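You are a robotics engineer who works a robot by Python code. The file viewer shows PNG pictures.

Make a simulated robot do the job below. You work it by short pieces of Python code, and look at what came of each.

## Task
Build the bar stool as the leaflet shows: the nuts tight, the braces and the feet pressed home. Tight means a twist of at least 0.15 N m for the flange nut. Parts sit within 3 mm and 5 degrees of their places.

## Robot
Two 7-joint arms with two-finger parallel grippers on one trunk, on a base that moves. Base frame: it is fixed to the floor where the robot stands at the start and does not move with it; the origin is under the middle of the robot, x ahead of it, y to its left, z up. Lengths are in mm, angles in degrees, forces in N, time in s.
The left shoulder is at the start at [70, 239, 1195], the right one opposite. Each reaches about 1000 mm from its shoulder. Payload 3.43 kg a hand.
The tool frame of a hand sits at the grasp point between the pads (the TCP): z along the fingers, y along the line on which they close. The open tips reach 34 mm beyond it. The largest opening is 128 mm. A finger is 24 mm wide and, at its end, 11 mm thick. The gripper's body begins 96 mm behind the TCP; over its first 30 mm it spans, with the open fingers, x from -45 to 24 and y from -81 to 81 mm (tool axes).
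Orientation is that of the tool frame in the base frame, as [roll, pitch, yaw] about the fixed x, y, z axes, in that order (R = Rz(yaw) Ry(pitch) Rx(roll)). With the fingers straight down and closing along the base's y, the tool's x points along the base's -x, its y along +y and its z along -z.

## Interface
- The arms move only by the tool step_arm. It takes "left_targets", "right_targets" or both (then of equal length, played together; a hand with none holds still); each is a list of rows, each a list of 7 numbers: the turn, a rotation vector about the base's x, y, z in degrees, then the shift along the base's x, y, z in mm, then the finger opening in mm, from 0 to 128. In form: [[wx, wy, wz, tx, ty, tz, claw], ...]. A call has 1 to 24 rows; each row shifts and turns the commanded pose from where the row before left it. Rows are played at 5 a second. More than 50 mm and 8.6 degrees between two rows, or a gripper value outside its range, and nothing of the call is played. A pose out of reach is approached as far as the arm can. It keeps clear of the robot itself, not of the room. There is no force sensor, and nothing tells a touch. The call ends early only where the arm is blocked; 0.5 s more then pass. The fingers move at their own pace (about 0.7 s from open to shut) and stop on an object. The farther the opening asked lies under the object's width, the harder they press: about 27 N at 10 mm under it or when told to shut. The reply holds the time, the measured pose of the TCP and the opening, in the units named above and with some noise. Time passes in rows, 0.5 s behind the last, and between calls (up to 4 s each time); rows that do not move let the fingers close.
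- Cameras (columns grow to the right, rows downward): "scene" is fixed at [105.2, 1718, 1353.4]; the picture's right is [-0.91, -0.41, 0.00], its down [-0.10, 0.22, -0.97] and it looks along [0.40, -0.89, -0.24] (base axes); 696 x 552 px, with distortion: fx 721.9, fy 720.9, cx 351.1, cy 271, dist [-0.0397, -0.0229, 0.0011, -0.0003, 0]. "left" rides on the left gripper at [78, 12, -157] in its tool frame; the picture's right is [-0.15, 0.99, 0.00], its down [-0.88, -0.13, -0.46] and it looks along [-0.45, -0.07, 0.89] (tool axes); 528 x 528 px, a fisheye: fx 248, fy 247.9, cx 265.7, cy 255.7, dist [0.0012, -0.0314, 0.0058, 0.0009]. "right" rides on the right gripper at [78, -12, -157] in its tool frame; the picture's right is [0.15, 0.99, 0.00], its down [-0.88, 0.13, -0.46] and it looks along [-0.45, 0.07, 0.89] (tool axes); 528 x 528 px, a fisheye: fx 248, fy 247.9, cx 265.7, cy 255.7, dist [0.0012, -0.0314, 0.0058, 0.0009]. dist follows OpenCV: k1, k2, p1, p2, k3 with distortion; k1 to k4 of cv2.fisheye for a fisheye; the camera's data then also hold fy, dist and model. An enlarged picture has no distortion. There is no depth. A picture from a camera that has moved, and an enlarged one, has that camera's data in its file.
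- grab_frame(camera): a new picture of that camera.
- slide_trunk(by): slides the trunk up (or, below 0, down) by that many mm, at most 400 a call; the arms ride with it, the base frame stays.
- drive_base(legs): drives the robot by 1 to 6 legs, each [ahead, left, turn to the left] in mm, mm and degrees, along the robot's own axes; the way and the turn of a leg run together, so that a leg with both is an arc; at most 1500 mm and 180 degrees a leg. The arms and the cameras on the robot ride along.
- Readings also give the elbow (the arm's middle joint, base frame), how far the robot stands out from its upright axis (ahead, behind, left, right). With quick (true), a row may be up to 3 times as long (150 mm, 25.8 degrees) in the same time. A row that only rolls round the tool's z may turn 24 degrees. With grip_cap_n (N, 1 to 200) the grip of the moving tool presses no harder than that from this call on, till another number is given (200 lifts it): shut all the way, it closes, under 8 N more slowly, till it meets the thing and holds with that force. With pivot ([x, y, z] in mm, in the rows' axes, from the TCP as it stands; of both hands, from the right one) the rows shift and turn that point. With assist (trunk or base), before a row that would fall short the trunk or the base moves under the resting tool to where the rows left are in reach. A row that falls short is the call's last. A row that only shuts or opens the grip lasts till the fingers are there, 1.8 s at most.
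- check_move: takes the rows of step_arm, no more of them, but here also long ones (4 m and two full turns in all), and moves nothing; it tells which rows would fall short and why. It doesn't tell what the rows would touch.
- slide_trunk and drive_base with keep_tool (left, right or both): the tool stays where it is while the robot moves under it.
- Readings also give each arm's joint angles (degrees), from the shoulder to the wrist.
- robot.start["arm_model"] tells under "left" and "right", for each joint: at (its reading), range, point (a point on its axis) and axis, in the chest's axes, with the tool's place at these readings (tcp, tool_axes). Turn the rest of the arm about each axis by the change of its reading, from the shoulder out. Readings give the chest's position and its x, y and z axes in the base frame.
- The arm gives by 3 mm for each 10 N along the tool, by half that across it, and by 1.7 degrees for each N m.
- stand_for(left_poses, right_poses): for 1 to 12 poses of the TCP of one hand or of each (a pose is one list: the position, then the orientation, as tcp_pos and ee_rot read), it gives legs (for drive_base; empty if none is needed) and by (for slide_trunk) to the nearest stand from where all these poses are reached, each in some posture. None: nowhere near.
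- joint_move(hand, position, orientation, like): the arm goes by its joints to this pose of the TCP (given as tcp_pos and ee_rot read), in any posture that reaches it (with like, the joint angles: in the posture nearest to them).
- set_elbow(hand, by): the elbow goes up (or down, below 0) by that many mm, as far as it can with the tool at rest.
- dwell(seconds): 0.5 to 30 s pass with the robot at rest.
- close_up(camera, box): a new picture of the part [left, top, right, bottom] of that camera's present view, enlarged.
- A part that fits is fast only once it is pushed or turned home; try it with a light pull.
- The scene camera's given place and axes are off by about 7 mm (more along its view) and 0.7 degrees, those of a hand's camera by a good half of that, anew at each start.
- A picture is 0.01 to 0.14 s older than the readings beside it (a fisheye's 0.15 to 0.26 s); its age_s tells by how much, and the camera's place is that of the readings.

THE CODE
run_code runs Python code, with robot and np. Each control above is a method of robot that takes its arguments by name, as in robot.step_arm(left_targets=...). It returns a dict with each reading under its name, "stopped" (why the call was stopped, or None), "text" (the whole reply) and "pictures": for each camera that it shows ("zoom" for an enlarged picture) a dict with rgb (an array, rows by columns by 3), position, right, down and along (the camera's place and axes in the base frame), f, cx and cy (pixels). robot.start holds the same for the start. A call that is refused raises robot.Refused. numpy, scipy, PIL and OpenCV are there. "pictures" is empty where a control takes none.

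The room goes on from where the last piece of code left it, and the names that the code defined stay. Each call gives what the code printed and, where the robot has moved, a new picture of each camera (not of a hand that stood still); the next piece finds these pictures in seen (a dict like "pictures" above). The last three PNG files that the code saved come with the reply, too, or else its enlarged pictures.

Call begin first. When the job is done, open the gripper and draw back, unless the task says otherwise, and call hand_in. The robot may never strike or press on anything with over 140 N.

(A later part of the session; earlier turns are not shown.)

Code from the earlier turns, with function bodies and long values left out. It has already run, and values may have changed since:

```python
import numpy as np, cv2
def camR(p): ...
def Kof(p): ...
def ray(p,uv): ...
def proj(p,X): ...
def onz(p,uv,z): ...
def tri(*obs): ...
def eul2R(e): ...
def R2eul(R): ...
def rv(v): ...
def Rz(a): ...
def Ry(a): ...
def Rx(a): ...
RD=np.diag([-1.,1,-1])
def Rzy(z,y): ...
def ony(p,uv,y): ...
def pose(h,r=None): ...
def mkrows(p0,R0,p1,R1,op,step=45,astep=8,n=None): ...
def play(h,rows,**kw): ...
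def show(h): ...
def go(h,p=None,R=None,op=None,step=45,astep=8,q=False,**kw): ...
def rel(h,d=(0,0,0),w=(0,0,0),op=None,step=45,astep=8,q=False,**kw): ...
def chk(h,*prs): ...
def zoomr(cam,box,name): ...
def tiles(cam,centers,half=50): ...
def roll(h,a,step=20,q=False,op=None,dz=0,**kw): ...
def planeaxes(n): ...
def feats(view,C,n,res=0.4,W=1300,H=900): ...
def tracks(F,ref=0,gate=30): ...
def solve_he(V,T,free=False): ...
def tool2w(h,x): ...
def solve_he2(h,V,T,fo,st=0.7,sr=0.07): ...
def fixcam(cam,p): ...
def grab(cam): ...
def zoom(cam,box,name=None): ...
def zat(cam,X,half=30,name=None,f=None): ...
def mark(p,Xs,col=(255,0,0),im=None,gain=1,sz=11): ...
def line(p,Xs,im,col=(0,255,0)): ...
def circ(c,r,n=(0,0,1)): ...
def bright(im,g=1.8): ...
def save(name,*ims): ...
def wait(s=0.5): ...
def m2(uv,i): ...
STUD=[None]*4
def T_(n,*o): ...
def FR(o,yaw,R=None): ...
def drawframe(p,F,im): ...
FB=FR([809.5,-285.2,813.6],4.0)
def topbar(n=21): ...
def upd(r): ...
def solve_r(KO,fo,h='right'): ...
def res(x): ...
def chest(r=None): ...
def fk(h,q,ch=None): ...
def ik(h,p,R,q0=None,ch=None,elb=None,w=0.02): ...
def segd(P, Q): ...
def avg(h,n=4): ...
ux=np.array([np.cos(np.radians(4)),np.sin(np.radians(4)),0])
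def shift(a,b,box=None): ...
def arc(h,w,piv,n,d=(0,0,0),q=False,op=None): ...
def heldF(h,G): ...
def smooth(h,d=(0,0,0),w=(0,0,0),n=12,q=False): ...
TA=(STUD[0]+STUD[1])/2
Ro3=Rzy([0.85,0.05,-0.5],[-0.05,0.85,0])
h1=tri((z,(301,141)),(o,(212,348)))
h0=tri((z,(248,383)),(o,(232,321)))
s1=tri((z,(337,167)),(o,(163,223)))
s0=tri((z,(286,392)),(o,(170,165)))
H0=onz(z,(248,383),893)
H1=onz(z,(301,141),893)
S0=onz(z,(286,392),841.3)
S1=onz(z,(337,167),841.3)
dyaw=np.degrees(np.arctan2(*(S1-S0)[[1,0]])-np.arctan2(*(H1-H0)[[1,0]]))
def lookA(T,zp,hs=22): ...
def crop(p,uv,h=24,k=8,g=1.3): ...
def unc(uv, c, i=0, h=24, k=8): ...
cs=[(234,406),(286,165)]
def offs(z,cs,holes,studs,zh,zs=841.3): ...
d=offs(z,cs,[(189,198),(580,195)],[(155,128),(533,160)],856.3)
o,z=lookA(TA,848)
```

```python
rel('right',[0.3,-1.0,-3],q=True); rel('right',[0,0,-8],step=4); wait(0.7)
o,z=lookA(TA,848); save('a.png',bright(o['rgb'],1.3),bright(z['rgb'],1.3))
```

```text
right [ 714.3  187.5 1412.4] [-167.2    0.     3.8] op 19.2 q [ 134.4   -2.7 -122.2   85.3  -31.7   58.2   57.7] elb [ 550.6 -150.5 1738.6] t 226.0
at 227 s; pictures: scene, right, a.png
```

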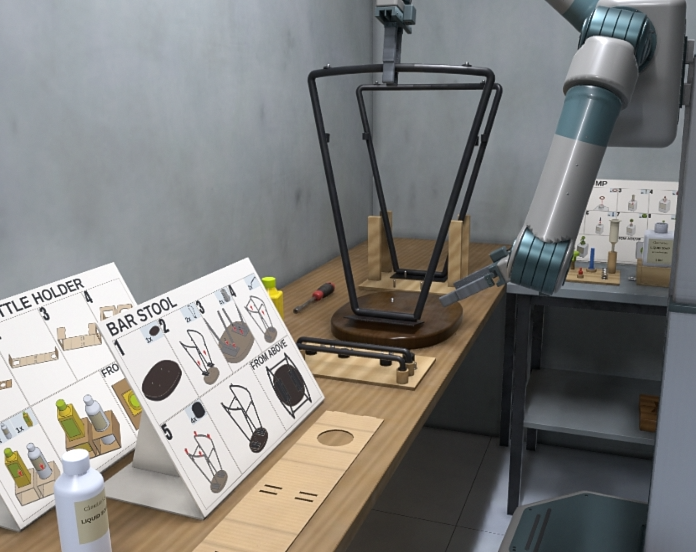

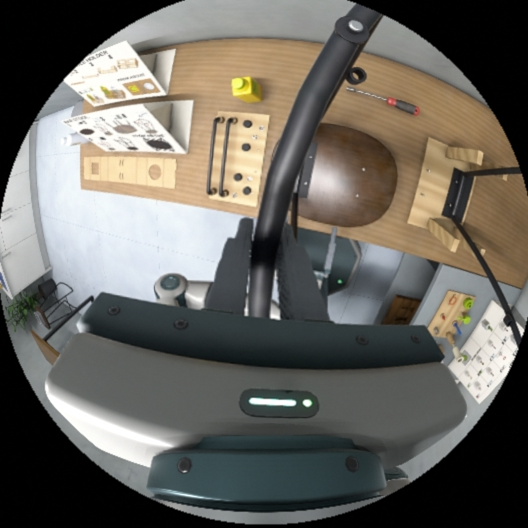

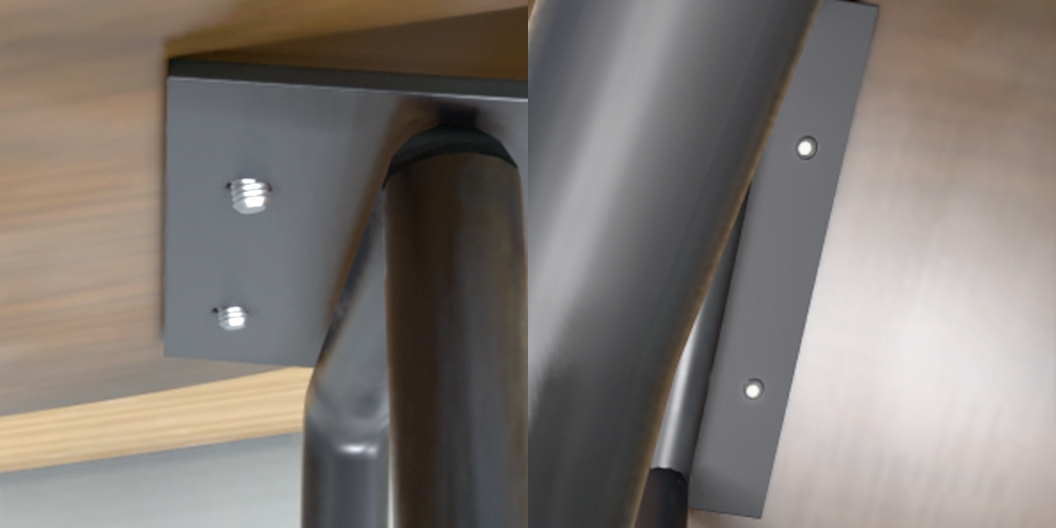

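```python
us=np.array([np.cos(np.radians(3.75)),np.sin(np.radians(3.75)),0]); vs=np.array([-us[1],us[0],0])
piv=np.r_[(TA-13*vs)[:2],830]
arc('right',-us*6,piv,10,d=[0,0,-1.5]); wait()
o1,_=lookA(TA,848)
arc('right',-us*6.3,piv,10,d=[0,0,-1.5]); wait()
o,z=lookA(TA,848); o2=zat('left',TA+[-60,40,-8],45); save('a.png',bright(o1['rgb'],1.3),bright(o2['rgb'],1.5),bright(z['rgb'],1.3))
```

```text
right [ 711.2  248.1 1406. ] [-173.2    0.1    3.7] op 19.2 q [ 131.9  -13.1 -120.    72.5  -32.8   67.6   60.5] elb [ 551.7  -71.6 1712.6] t 229.2
right [ 706.5  310.5 1395.5] [-179.5    0.     4. ] op 19.2 q [116.1 -21.5 -98.3  55.1 -59.8  89.3  70.8] elb [ 584.1   -8.6 1617. ] t 233.2
at 234 s; pictures: scene, right, a.png
```

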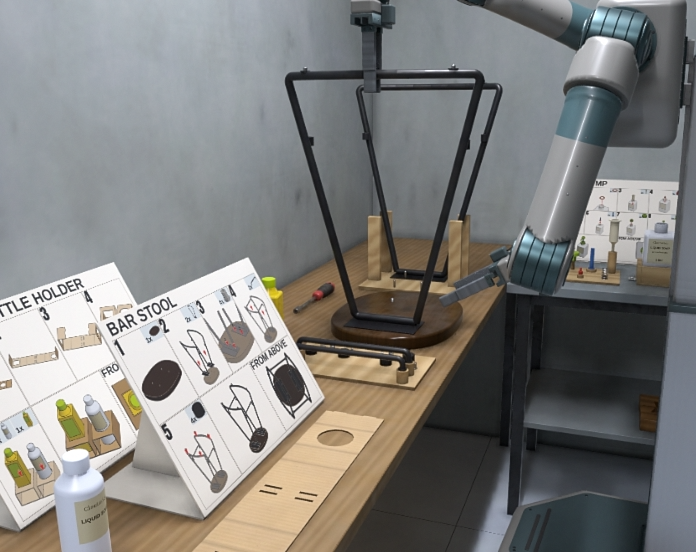

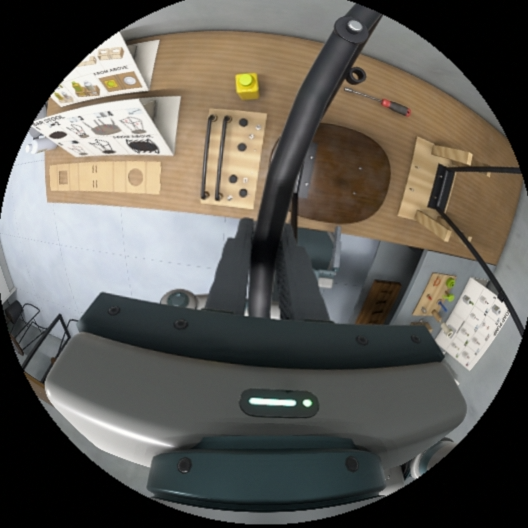

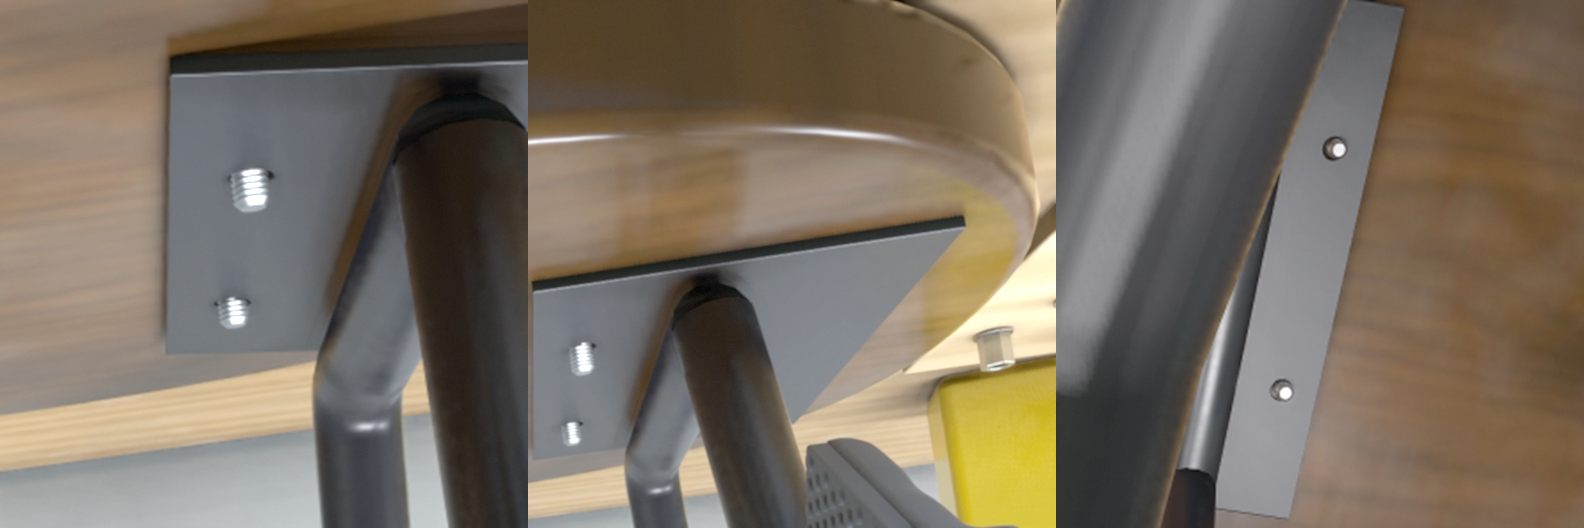

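```python
rel('right',[1,0,-2]); rel('right',op=26); rel('right',op=60); wait()
rel('right',[0,0,80]); wait()
FA2=FR(np.r_[TA[:2],833.0],183.75)
z=zoom('right',[170,60,400,310]); o2=zat('left',TA+[-60,40,-8],45)
save('a.png',drawframe(z,FA2,bright(z['rgb'],1.3)),drawframe(o2,FA2,bright(o2['rgb'],1.5)))
```

```text
right [ 707.7  312.2 1394.4] [-179.6    0.1    4. ] op 19.2 q [116.  -21.9 -98.4  54.2 -59.8  89.6  70.4] elb [ 588.2   -7.9 1616.3] t 234.2
right [ 706.9  310.6 1389.4] [-179.6    0.     3.7] op 26.3 q [115.7 -21.7 -98.7  55.1 -60.   88.8  71.1] elb [ 587.9   -9.2 1616.5] t 235.7
right [ 707.2  310.5 1389.3] [-179.7    0.     3.7] op 60.1 q [115.7 -21.8 -98.8  55.  -60.   88.9  71. ] elb [ 587.8  -10.  1616.9] t 236.2
>> right hand out of reach, approached as far as the arm can: row 2 (row 2: the arm would meet the robot's body; short by 26.0 mm and 0.0 degrees)
right [ 710.9  309.6 1440.8] [-179.6    0.1    3.7] op 60.1 q [117.4 -22.8 -93.   48.8 -61.9  95.9  68.8] elb [ 575.8   -1.7 1627.2] t 237.9
at 238 s; pictures: scene, right, a.png
```

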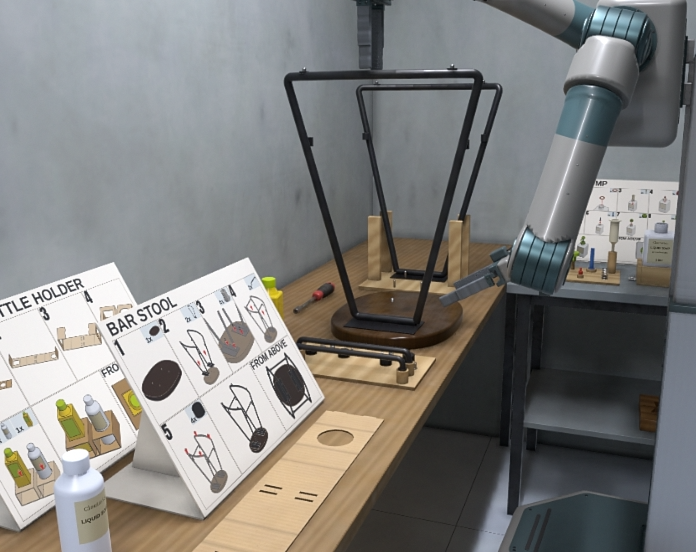

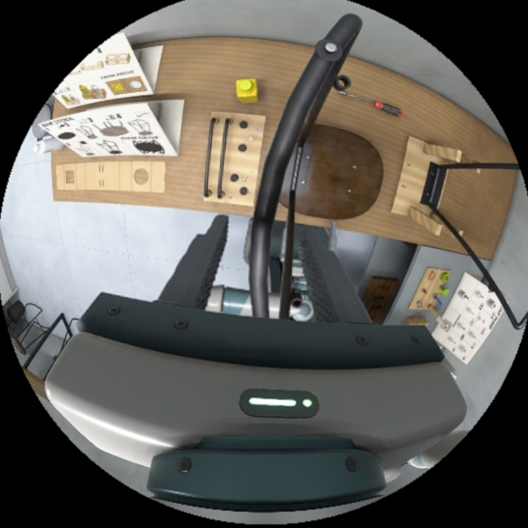

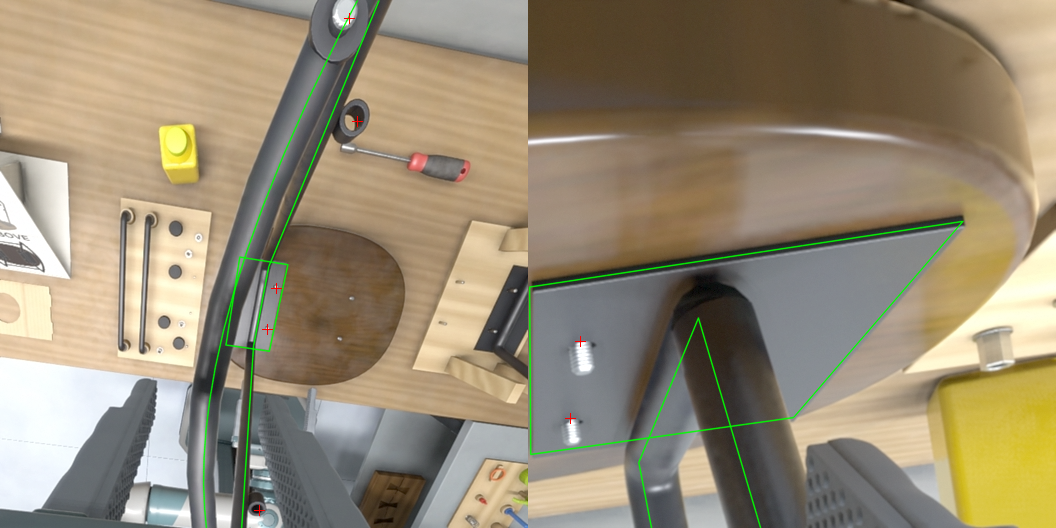

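```python
rel('right',[0,-14,16]); rel('right',[0,-60,35])
gB=FB([0,-124,563]); RgB=Rz(184)@RD
chk('right',([760,0,1500],RgB),(gB+[0,0,110],RgB))
go('right',[760,0,1500],RgB); go('right',gB+[0,0,110],RgB); wait()
z=zoom('right',[170,60,330,250]); Sz=zoom('scene',[350,190,490,310])
save('a.png',drawframe(z,FB,bright(z['rgb'],1.3)),Sz)
```

```text
right [ 709.2  296.6 1459. ] [-179.6    0.     3.7] op 60.1 q [118.7 -20.9 -92.2  50.6 -61.3  96.8  69.1] elb [ 580.5  -15.7 1637.2] t 239.3
right [ 707.4  238.8 1494.6] [-179.7   -0.1    3.7] op 60.1 q [121.2 -11.9 -90.4  61.1 -59.7  98.   71.4] elb [ 591.4  -79.1 1664.7] t 240.4
every row is in reach
right [ 760.2    0.4 1498.7] [-179.7    0.2    4.1] op 60.1 q [119.4  17.  -91.3  82.  -62.7 100.5  63.3] elb [ 603.7 -293.7 1659. ] t 242.3
right [ 819.2 -412.  1488.7] [-179.8    0.1    4.1] op 60.1 q [ 122.7   47.1 -104.2   67.5  -73.4  107.7   16.2] elb [ 507.  -493.8 1616.6] t 245.8
at 246 s; pictures: scene, right, a.png
```

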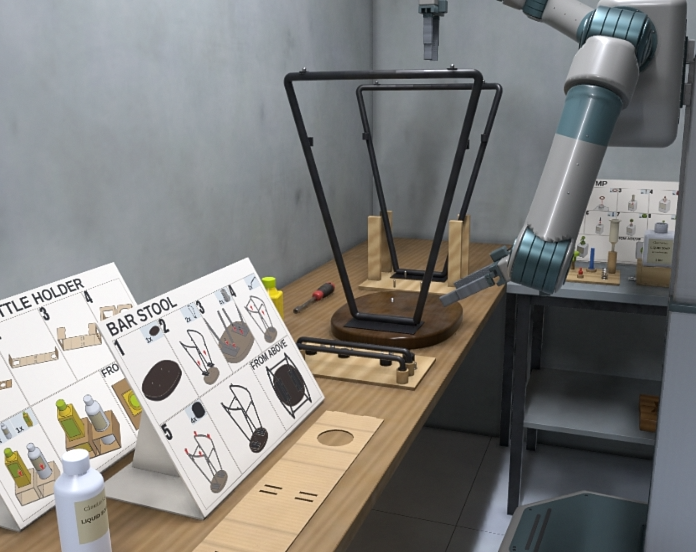

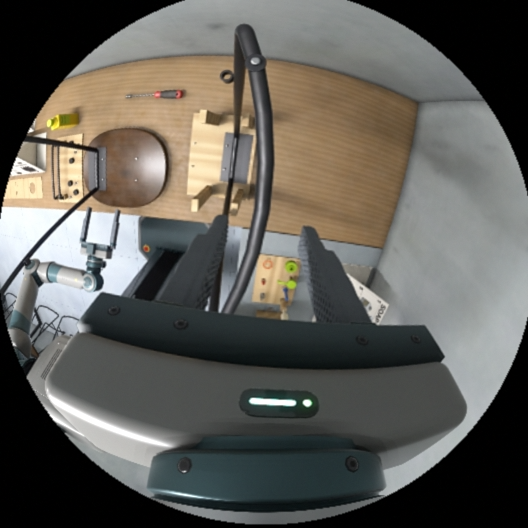

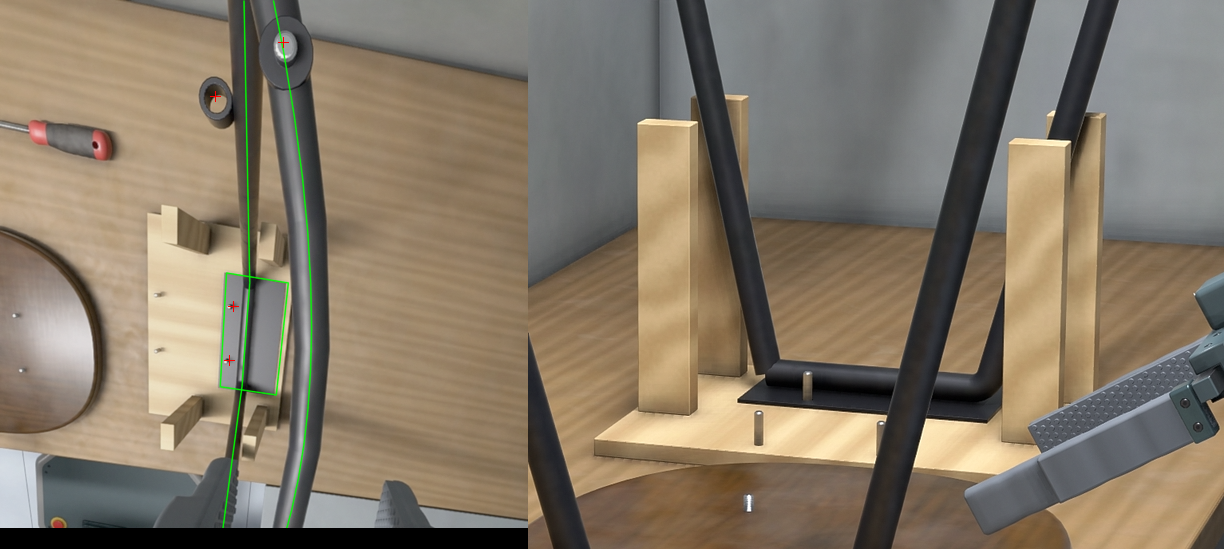

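```python
print(tri((z,(162,206)),(Sz,(110,123))),tri((z,(162,237)),(Sz,(161,125))),tri((z,(161,422)),(Sz,(481,142))),tri((z,(161,448)),(Sz,(536,145))))
Rt=rv(-ux*12.5)@RgB
pt=FB([0,0,0])+rv(-ux*12.5)@(gB-FB([0,0,0]))
chk('right',(gB,RgB),(pt,Rt),(pt+[0,0,250],Rt),([735,36,pt[2]+250],Rt),([729,36,1420],Rt))
```

```text
(array([ 942.79, -218.44, 1004.54]), array([0.56, 0.56])) (array([ 911.2 , -221.6 , 1004.96]), array([1.86, 1.86])) (array([ 701.28, -234.74, 1004.55]), array([0.54, 0.54])) (array([ 666.26, -237.12, 1004.62]), array([0.13, 0.13]))
every row is in reach
at 246 s; pictures: scene
```

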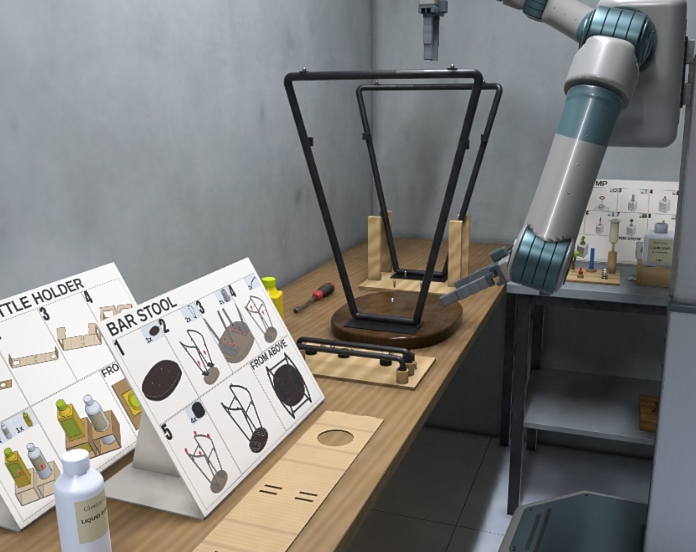

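```python
go('right',gB+[0,0,40],RgB,op=50); go('right',gB+[0,0,-3],RgB); wait()
p,R=pose('right')
if np.linalg.norm(p-gB-[0,0,-3])>1.5: go('right',gB+[0,0,-3],RgB)
rel('right',op=0); wait(); show('right')
p,R=pose('right'); GB=(R.T@(FB([0,0,0])-p),R.T@Rz(4))
rel('right',[0,0,14],step=3.5)
arc('right',-ux*12.5,FB([0,0,8]),20); wait()
z=zat('right',FB([0,0,10]),25); Sz=zoom('scene',[350,190,490,310])
save('a.png',drawframe(z,heldF('right',GB),bright(z['rgb'],1.3)),Sz)
```

```text
right [ 817.8 -405.5 1417.7] [179.7   0.    4.1] op 50.2 q [ 118.7   50.9 -106.2   76.6  -74.6  100.4   20.4] elb [ 499.8 -514.6 1586.2] t 247.4
right [ 816.3 -409.  1372.3] [-179.9    0.     3.6] op 50.2 q [ 115.1   53.  -106.4   79.8  -76.1   96.3   21.8] elb [ 498.  -525.5 1567.8] t 248.2
right [ 819.2 -408.7 1372.6] [-179.8   -0.1    4.2] op 50.2 q [ 114.9   52.7 -106.2   79.1  -76.    96.4   20.8] elb [ 498.5 -520.  1564.8] t 249.3
right [ 818.9 -409.  1372.5] [-179.9   -0.1    4.4] op 19.0 q [ 114.9   52.7 -106.2   79.3  -76.2   96.4   20.9] elb [ 498.5 -520.  1564.8] t 250.1
right [ 818.9 -409.  1372.5] [-179.9   -0.1    4.4] op 19.0 q [ 115.    52.7 -106.2   79.3  -76.2   96.4   20.9] elb [ 498.5 -520.  1564.8] t 250.6
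right [ 818.1 -408.1 1385.7] [180.    0.1   4.2] op 19.0 q [ 116.9   52.2 -107.1   78.8  -75.2   97.5   20.8] elb [ 495.8 -519.2 1573.5] t 252.3
right [ 809.7 -286.2 1397.5] [167.8   0.    4.3] op 19.0 q [ 118.6   40.6 -107.8   89.7  -78.1   99.8   40.8] elb [ 541.8 -453.8 1609.4] t 256.9
at 257 s; pictures: scene, right, a.png
```

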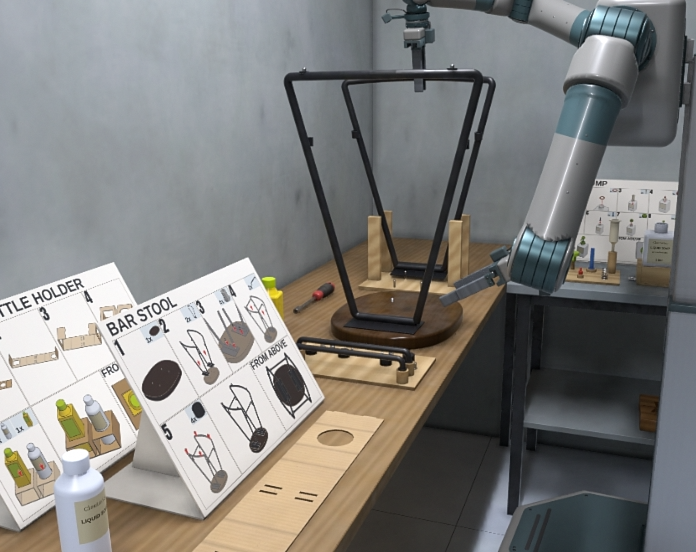

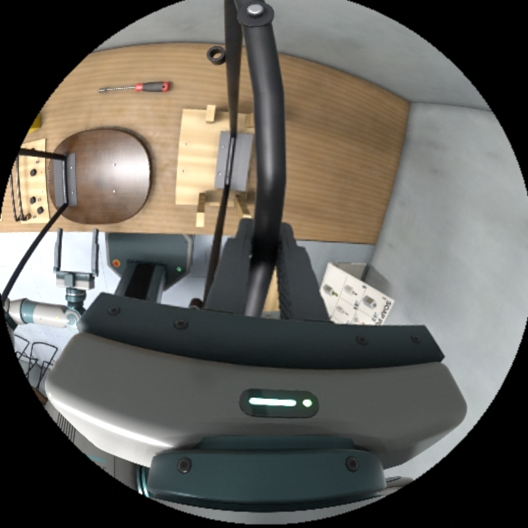

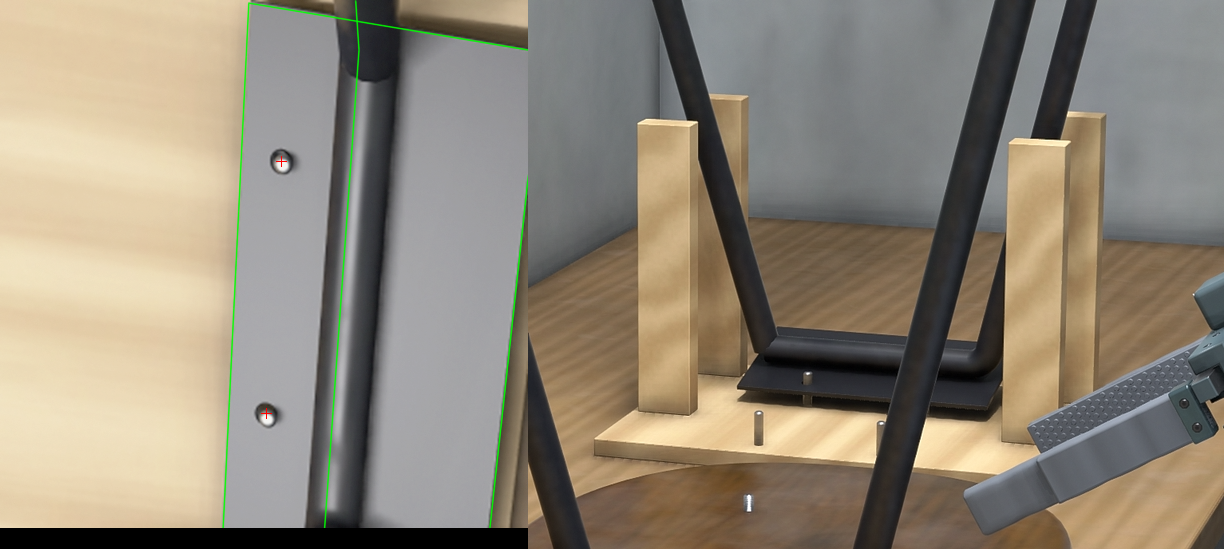

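```python
rel('right',[0,0,15],step=3); wait(1); rel('right',[0,0,15],step=5); wait(1)
z=zat('right',FB([0,0,40]),25); im=drawframe(z,heldF('right',GB),bright(z['rgb'],1.3))
smooth('right',[0,0,205],n=20); wait(1)
go('left',[540,10,920],Ro3)
F=heldF('right',GB); print(F([0,0,0]))
z=zat('right',F([0,0,0]),25); Sz=zoom('scene',[350,160,490,280])
save('a.png',im,drawframe(z,F,bright(z['rgb'],1.3)),Sz)
```

```text
right [ 810.6 -284.3 1414.5] [167.7   0.3   3.8] op 19.0 q [ 120.2   39.8 -108.2   88.3  -76.8  100.8   40.4] elb [ 545.  -447.3 1617.8] t 259.0
right [ 809.5 -284.4 1430.3] [167.7   0.3   3.8] op 19.0 q [ 121.2   39.5 -107.6   87.2  -76.1  102.3   39.7] elb [ 542.5 -447.1 1628.3] t 262.0
right [ 811.3 -285.  1635.8] [167.6  -0.2   4.4] op 19.0 q [ 139.3   25.6 -120.4   59.4  -62.4  112.2   19.6] elb [ 508.3 -357.5 1744. ] t 267.5
left [539.8   9.2 920. ] [ 179.9   59.8 -177. ] op 127.4 q [ 11.6  12.1 -88.3 107.9 -48.2 -95.4  86.2] elb [ 325.1  338.5 1036.2] t 270.7
[ 811.65 -284.15 1062.48]
at 271 s; pictures: scene, right, left, a.png
```

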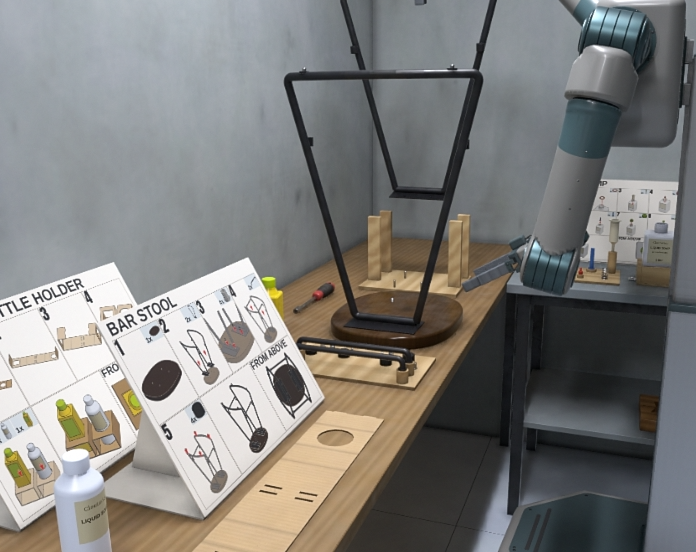

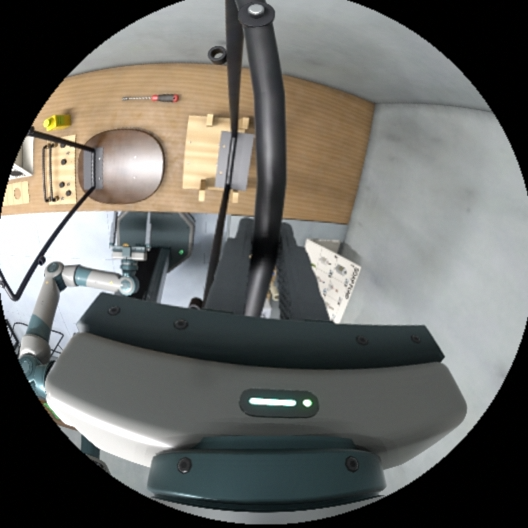

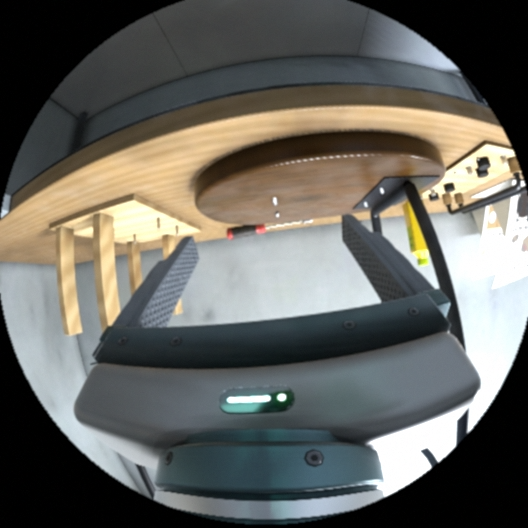

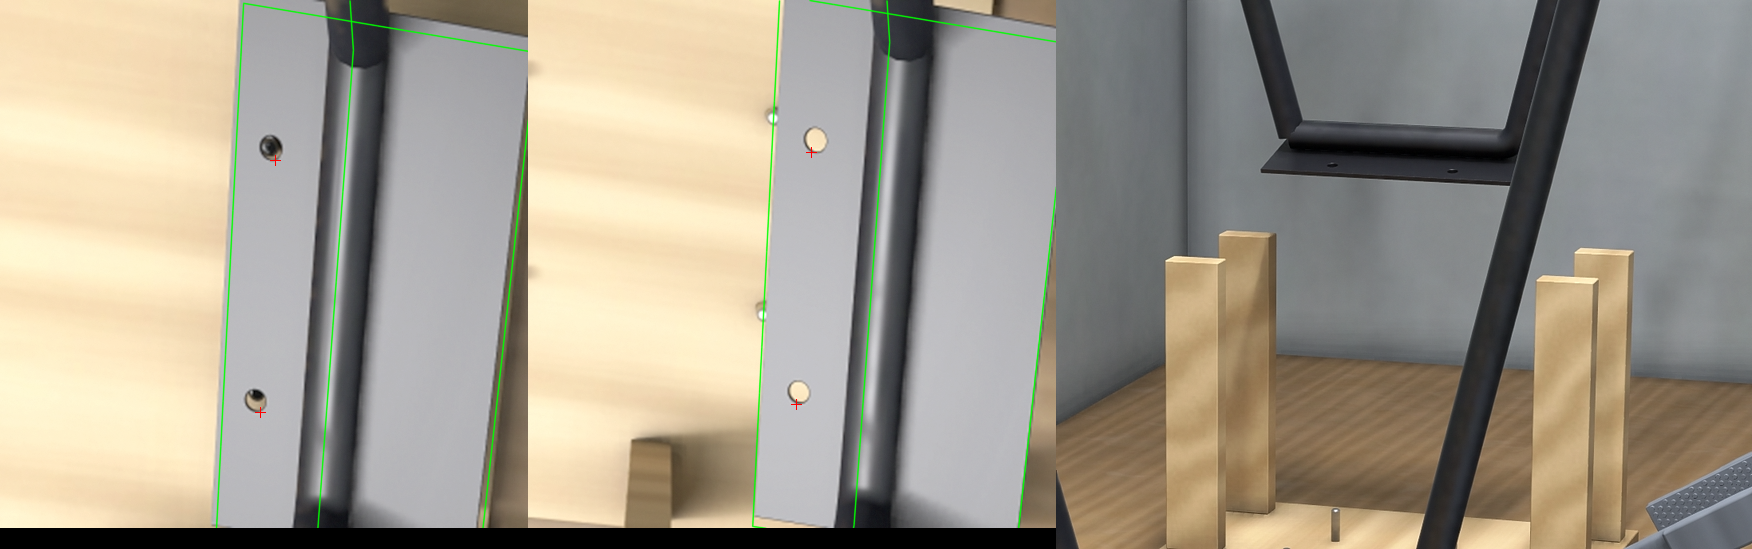

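```python
TB=(STUD[2]+STUD[3])/2
F=heldF('right',GB); d=TB-F([0,0,0]); print(d)
smooth('right',[d[0]-4,d[1]-20,0],w=[0,0,-0.4],n=24); smooth('right',[0,0,d[2]+38],n=18); wait(1)
F=heldF('right',GB); print(F([0,0,0]))
o=zat('left',F([0,0,-20]),45); z=zat('right',F([0,0,0]),25)
save('a.png',mark(o,STUD,(255,255,0),drawframe(o,F,bright(o['rgb']))),mark(z,STUD,(255,255,0),drawframe(z,F,bright(z['rgb'],1.3))))
```

```text
[ -82.81  314.69 -221.16]
right [ 722.6   10.7 1634.7] [167.4   0.2   4. ] op 19.0 q [ 142.3    3.5 -112.3   64.7  -44.7  109.2   49. ] elb [ 509.5 -194.9 1785.1] t 276.7
right [ 724.    10.8 1452.6] [167.5   0.    3.9] op 19.0 q [ 134.7    8.  -117.4   90.1  -50.4   86.9   61.8] elb [ 552.1 -232.  1744.1] t 280.8
[719.74  10.88 879.59]
at 282 s; pictures: scene, right, a.png
```

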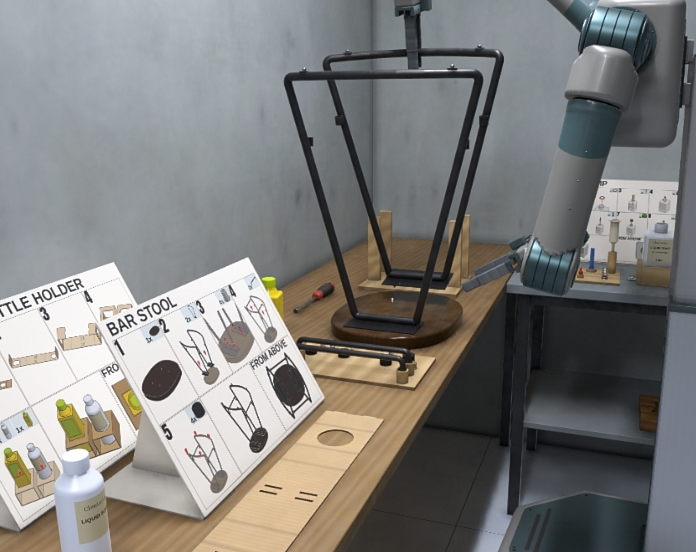

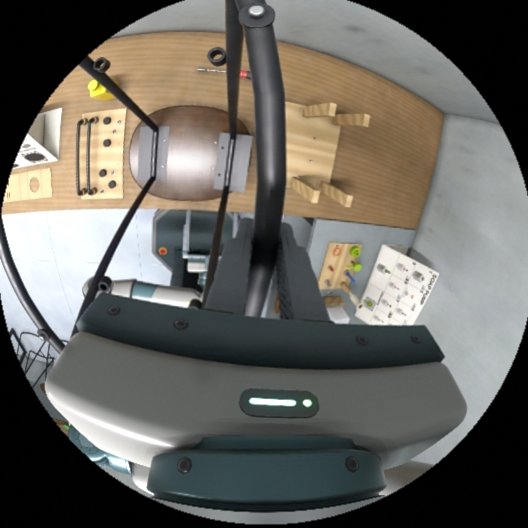

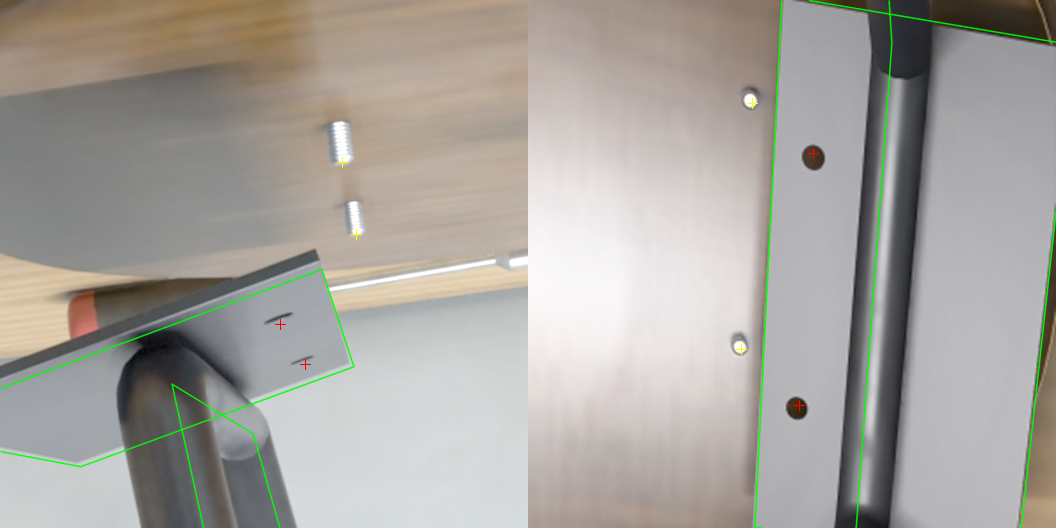

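```python
h0=tri((z,(269,408)),(o,(279,318))); h1=tri((z,(285,157)),(o,(302,359))); print(h0,h1)
zh=(h0[0][2]+h1[0][2])/2
H0=onz(z,(269,408),zh); H1=onz(z,(285,157),zh); S0=onz(z,(212,347),841.3); S1=onz(z,(222,100),841.3); print(S0,S1,S0-H0,S1-H1)
dyaw=np.degrees(np.arctan2(*(S1-S0)[[1,0]])-np.arctan2(*(H1-H0)[[1,0]])); print(dyaw)
d=(S0+S1-H0-H1)/2
smooth('right',[d[0],d[1],850-zh],w=[0,0,dyaw],n=10); wait(1)
o,z=lookA(TB,850); save('a.png',bright(o['rgb'],1.3),bright(z['rgb'],1.3))
```

```text
(array([678.39,   8.47, 878.68]), array([0.19, 0.19])) (array([758.33,  12.94, 877.93]), array([0.32, 0.32]))
[689.64  28.39 841.3 ] [769.67  33.85 841.3 ] [ 11.31  19.75 -37.  ] [ 11.32  20.57 -37.  ]
0.5858061703099338
right [ 735.2   31.  1423.1] [167.6   0.    4.5] op 19.0 q [ 131.7    5.4 -117.9   88.3  -51.9   85.    62.4] elb [ 566.  -212.  1727.6] t 284.2
at 285 s; pictures: scene, right, a.png
```

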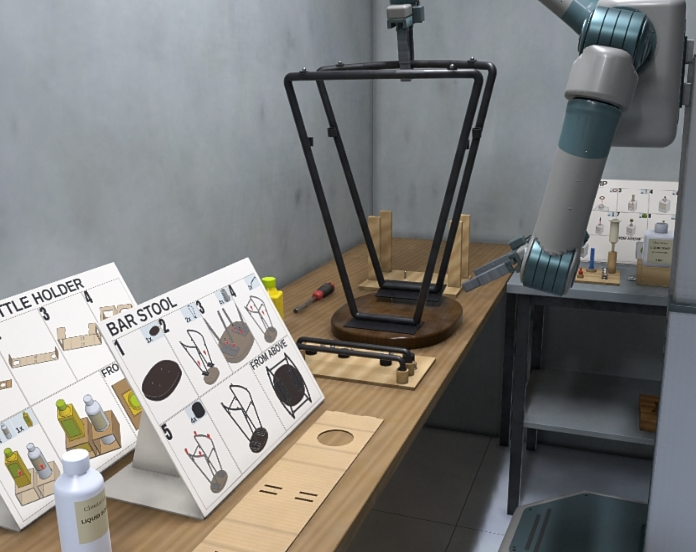

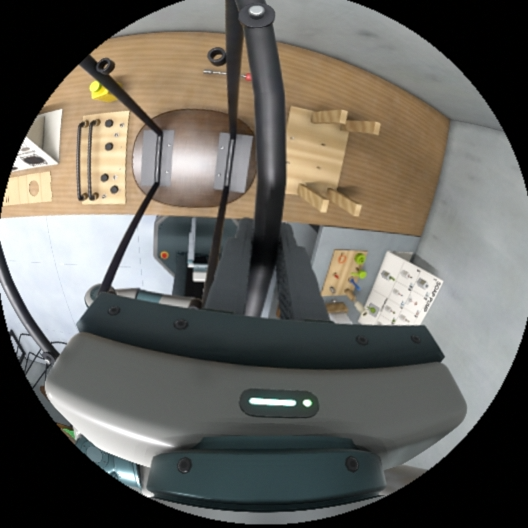

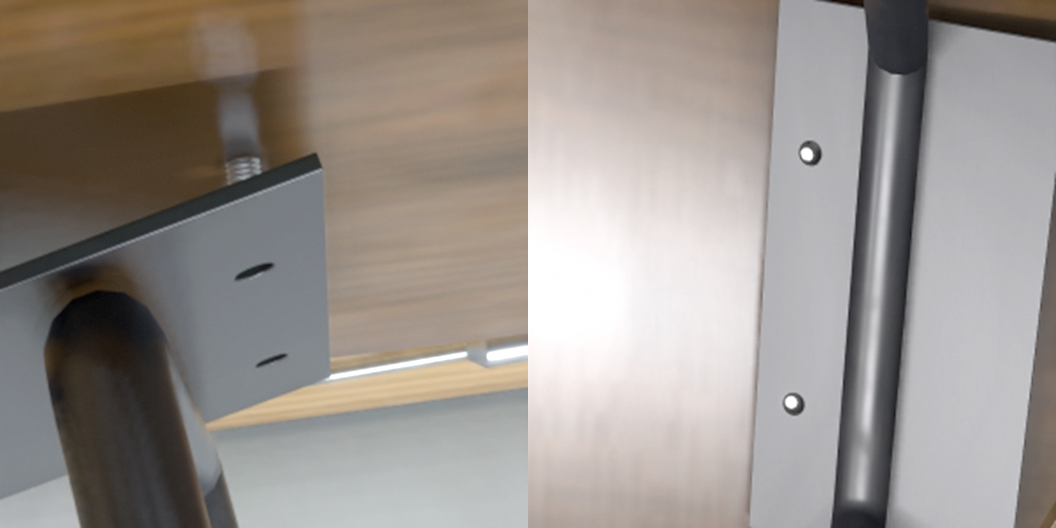

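```python
rel('right',[-0.8,0.8,-4],q=True); rel('right',[0,0,-8],step=4); wait(0.7)
o,z=lookA(TB,848); save('a.png',bright(o['rgb'],1.3),bright(z['rgb'],1.3))
```

```text
right [ 732.5   32.1 1417.5] [167.6  -0.1   4.4] op 19.0 q [ 131.2    5.1 -118.    88.8  -52.3   84.2   63.1] elb [ 569.  -205.6 1724.9] t 287.0
at 288 s; pictures: scene, right, a.png
```

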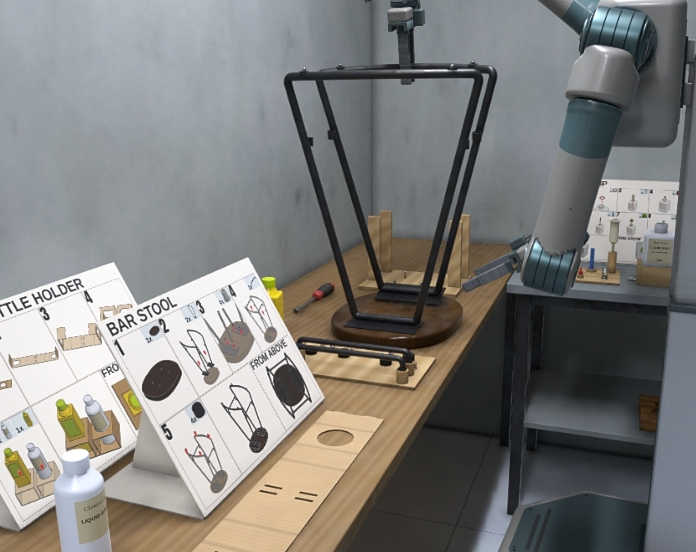

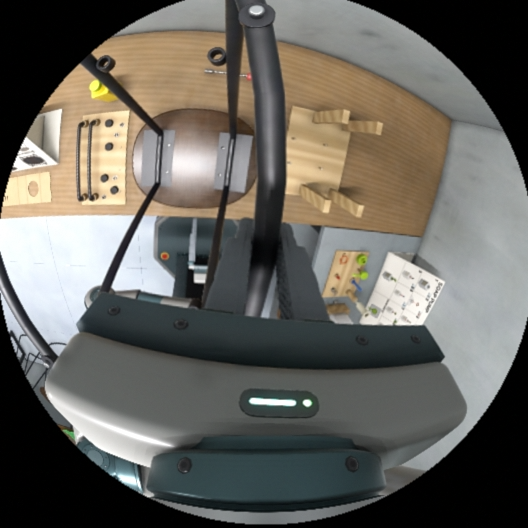

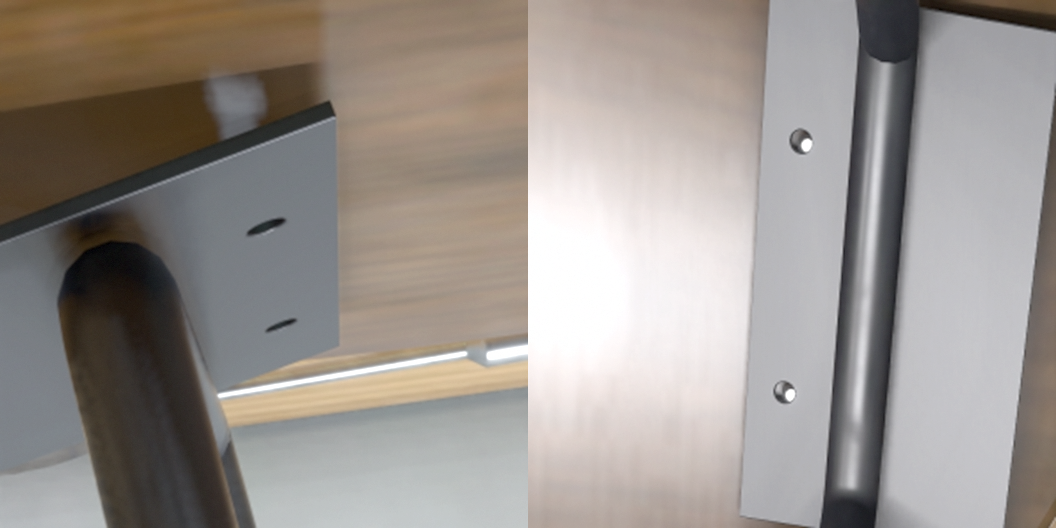

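```python
rel('right',[0,0,7],step=4,q=True); wait(0.7)
o,z=lookA(TB,848); save('a.png',bright(o['rgb'],1.3),bright(z['rgb'],1.3)); show('right')
```

```text
right [ 732.5   31.1 1419.1] [167.4   0.1   4.5] op 19.0 q [ 131.4    5.2 -117.9   88.6  -52.1   84.6   62.9] elb [ 568.8 -211.  1727.1] t 290.0
at 290 s; pictures: scene, a.png
```

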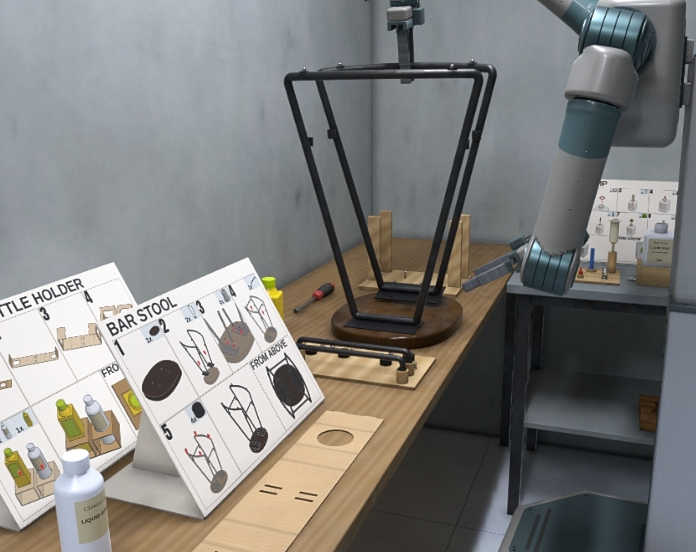

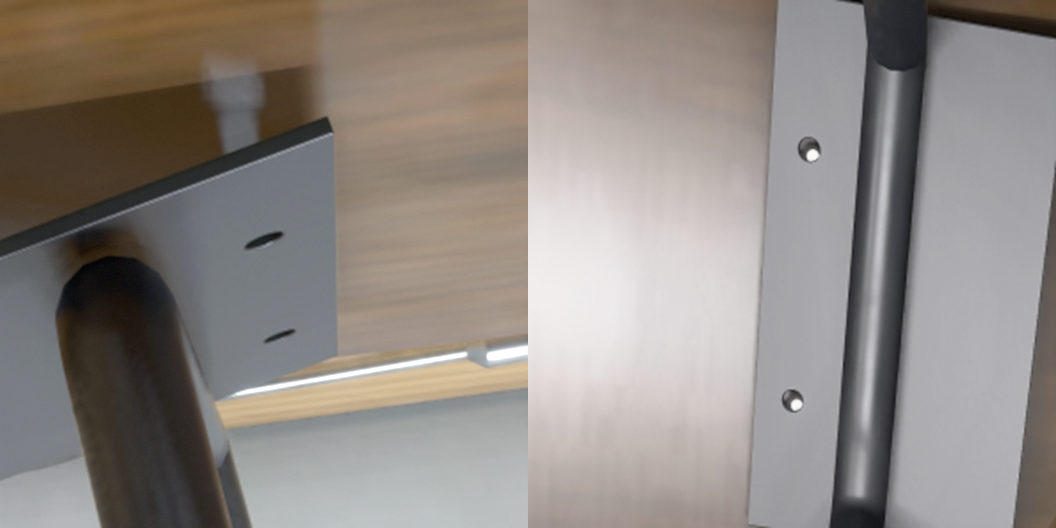

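```python
from scipy import ndimage as ndi
def holestud(z,c,h=22):
    u,v=int(round(c[0])),int(round(c[1])); g=z['rgb'][v-h:v+h,u-h:u+h].astype(float).mean(2); g=ndi.zoom(g,4,order=1,grid_mode=True,mode='nearest'); bg=np.median(g)
    m=np.abs(g-bg)>0.2*bg; m=ndi.binary_closing(m,iterations=4); lab,n=ndi.label(m); k=1+np.argmax(ndi.sum(m,lab,range(1,n+1)))
    P=np.argwhere(lab==k)[:,::-1].astype(np.float32); hull=cv2.convexHull(P); M=cv2.moments(hull); hc=np.array([M['m10'],M['m01']])/M['m00']
    b=(g>max(bg*1.35,0.85*g.max()))&(lab==k); sc=np.argwhere(b)[:,::-1].mean(0) if b.sum()>20 else np.full(2,np.nan)
    f=lambda q:(q+0.5)/4-0.5+[u-h,v-h]
    return f(hc),f(sc),M['m00']/16,b.sum()/16
def errB(zh):
    z=zat('right',TB,22); F=heldF('right',GB); D=[]
    for s in (-40,40):
        hc,sc,a,b=holestud(z,proj(z,F([s,0,0]))); D.append(onz(z,sc,841.3)-onz(z,hc,zh)); print('   ',hc,sc,round(a),round(b),D[-1][:2])
    return np.mean(D,0)[:2]+[0,0.35],z
for i in range(6):
    e,z=errB(845.5); print(e)
    if np.linalg.norm(e)<0.6 or not np.isfinite(e).all(): break
    rel('right',[0.8*e[0],0.8*e[1],0],q=True); wait(0.5)
if np.linalg.norm(e)<0.9:
    rel('right',[e[0]*.5,e[1]*.5,-7],step=8); wait(0.5)
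o,z=lookA(TB,848); save('a.png',bright(o['rgb'],1.3),bright(z['rgb'],1.3))
```

```text
[263.88 400.2 ] [268.08 404.28] 411 76 [-1.78 -1.9 ]
    [280.65 148.97] [284.09 154.82] 480 86 [-1.74 -1.61]
[-1.76 -1.41]
    [256.77 399.94] [260.13 401.3 ] 356 94 [-0.91 -1.49]
    [273.14 148.73] [276.16 151.68] 445 109 [-0.89 -1.35]
[-0.9  -1.07]
    [265.96 410.85] [264.79 409.28] 361 90 [-0.23  0.16]
    [282.52 159.59] [280.6  159.39] 424 102 [-0.29  0.35]
[-0.26  0.61]
    [264.21 400.95] [264.05 393.48] 405 47 [1.8  0.08]
    [280.74 149.8 ] [280.14 142.25] 470 69 [1.99 0.22]
[1.9 0.5]
    [264.6  391.33] [263.13 386.5 ] 371 96 [0.84 0.4 ]
    [280.78 139.89] [279.02 136.24] 459 114 [0.76 0.44]
[0.8  0.77]
    [263.82 390.92] [267.04 390.75] 404 92 [-0.42 -1.38]
    [280.16 139.68] [283.02 141.17] 484 115 [-0.47 -1.25]
[-0.44 -0.96]
at 297 s; pictures: scene, a.png
```

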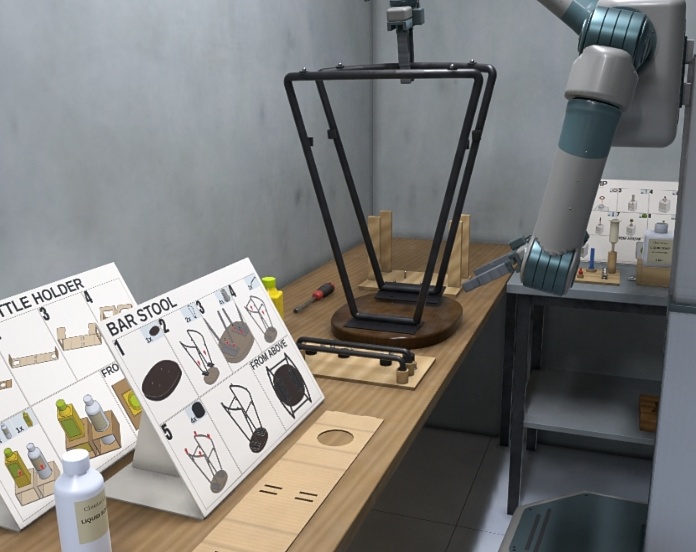

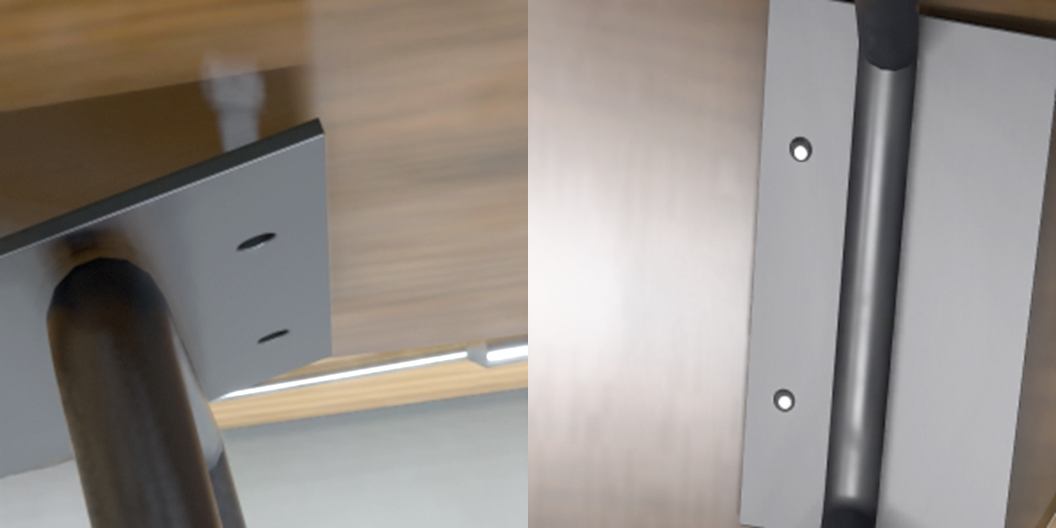

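```python
e,z=errB(845.5); print(e)
rel('right',[e[0]*.6,e[1]*.6,-7],step=8); wait(0.5)
o,z=lookA(TB,848); save('a.png',bright(o['rgb'],1.3),bright(z['rgb'],1.3))
```

```text
[257.38 400.01] [256.37 401.95] 342 96 [-1.4  -0.04]
    [273.56 148.79] [272.19 152.55] 424 113 [-1.44  0.02]
[-1.42  0.34]
right [ 733.1   31.2 1410.9] [167.4   0.1   4.5] op 19.0 q [ 130.9    5.4 -118.1   89.5  -52.6   83.9   63.4] elb [ 570.9 -209.7 1720.3] t 297.9
at 298 s; pictures: scene, right, a.png
```

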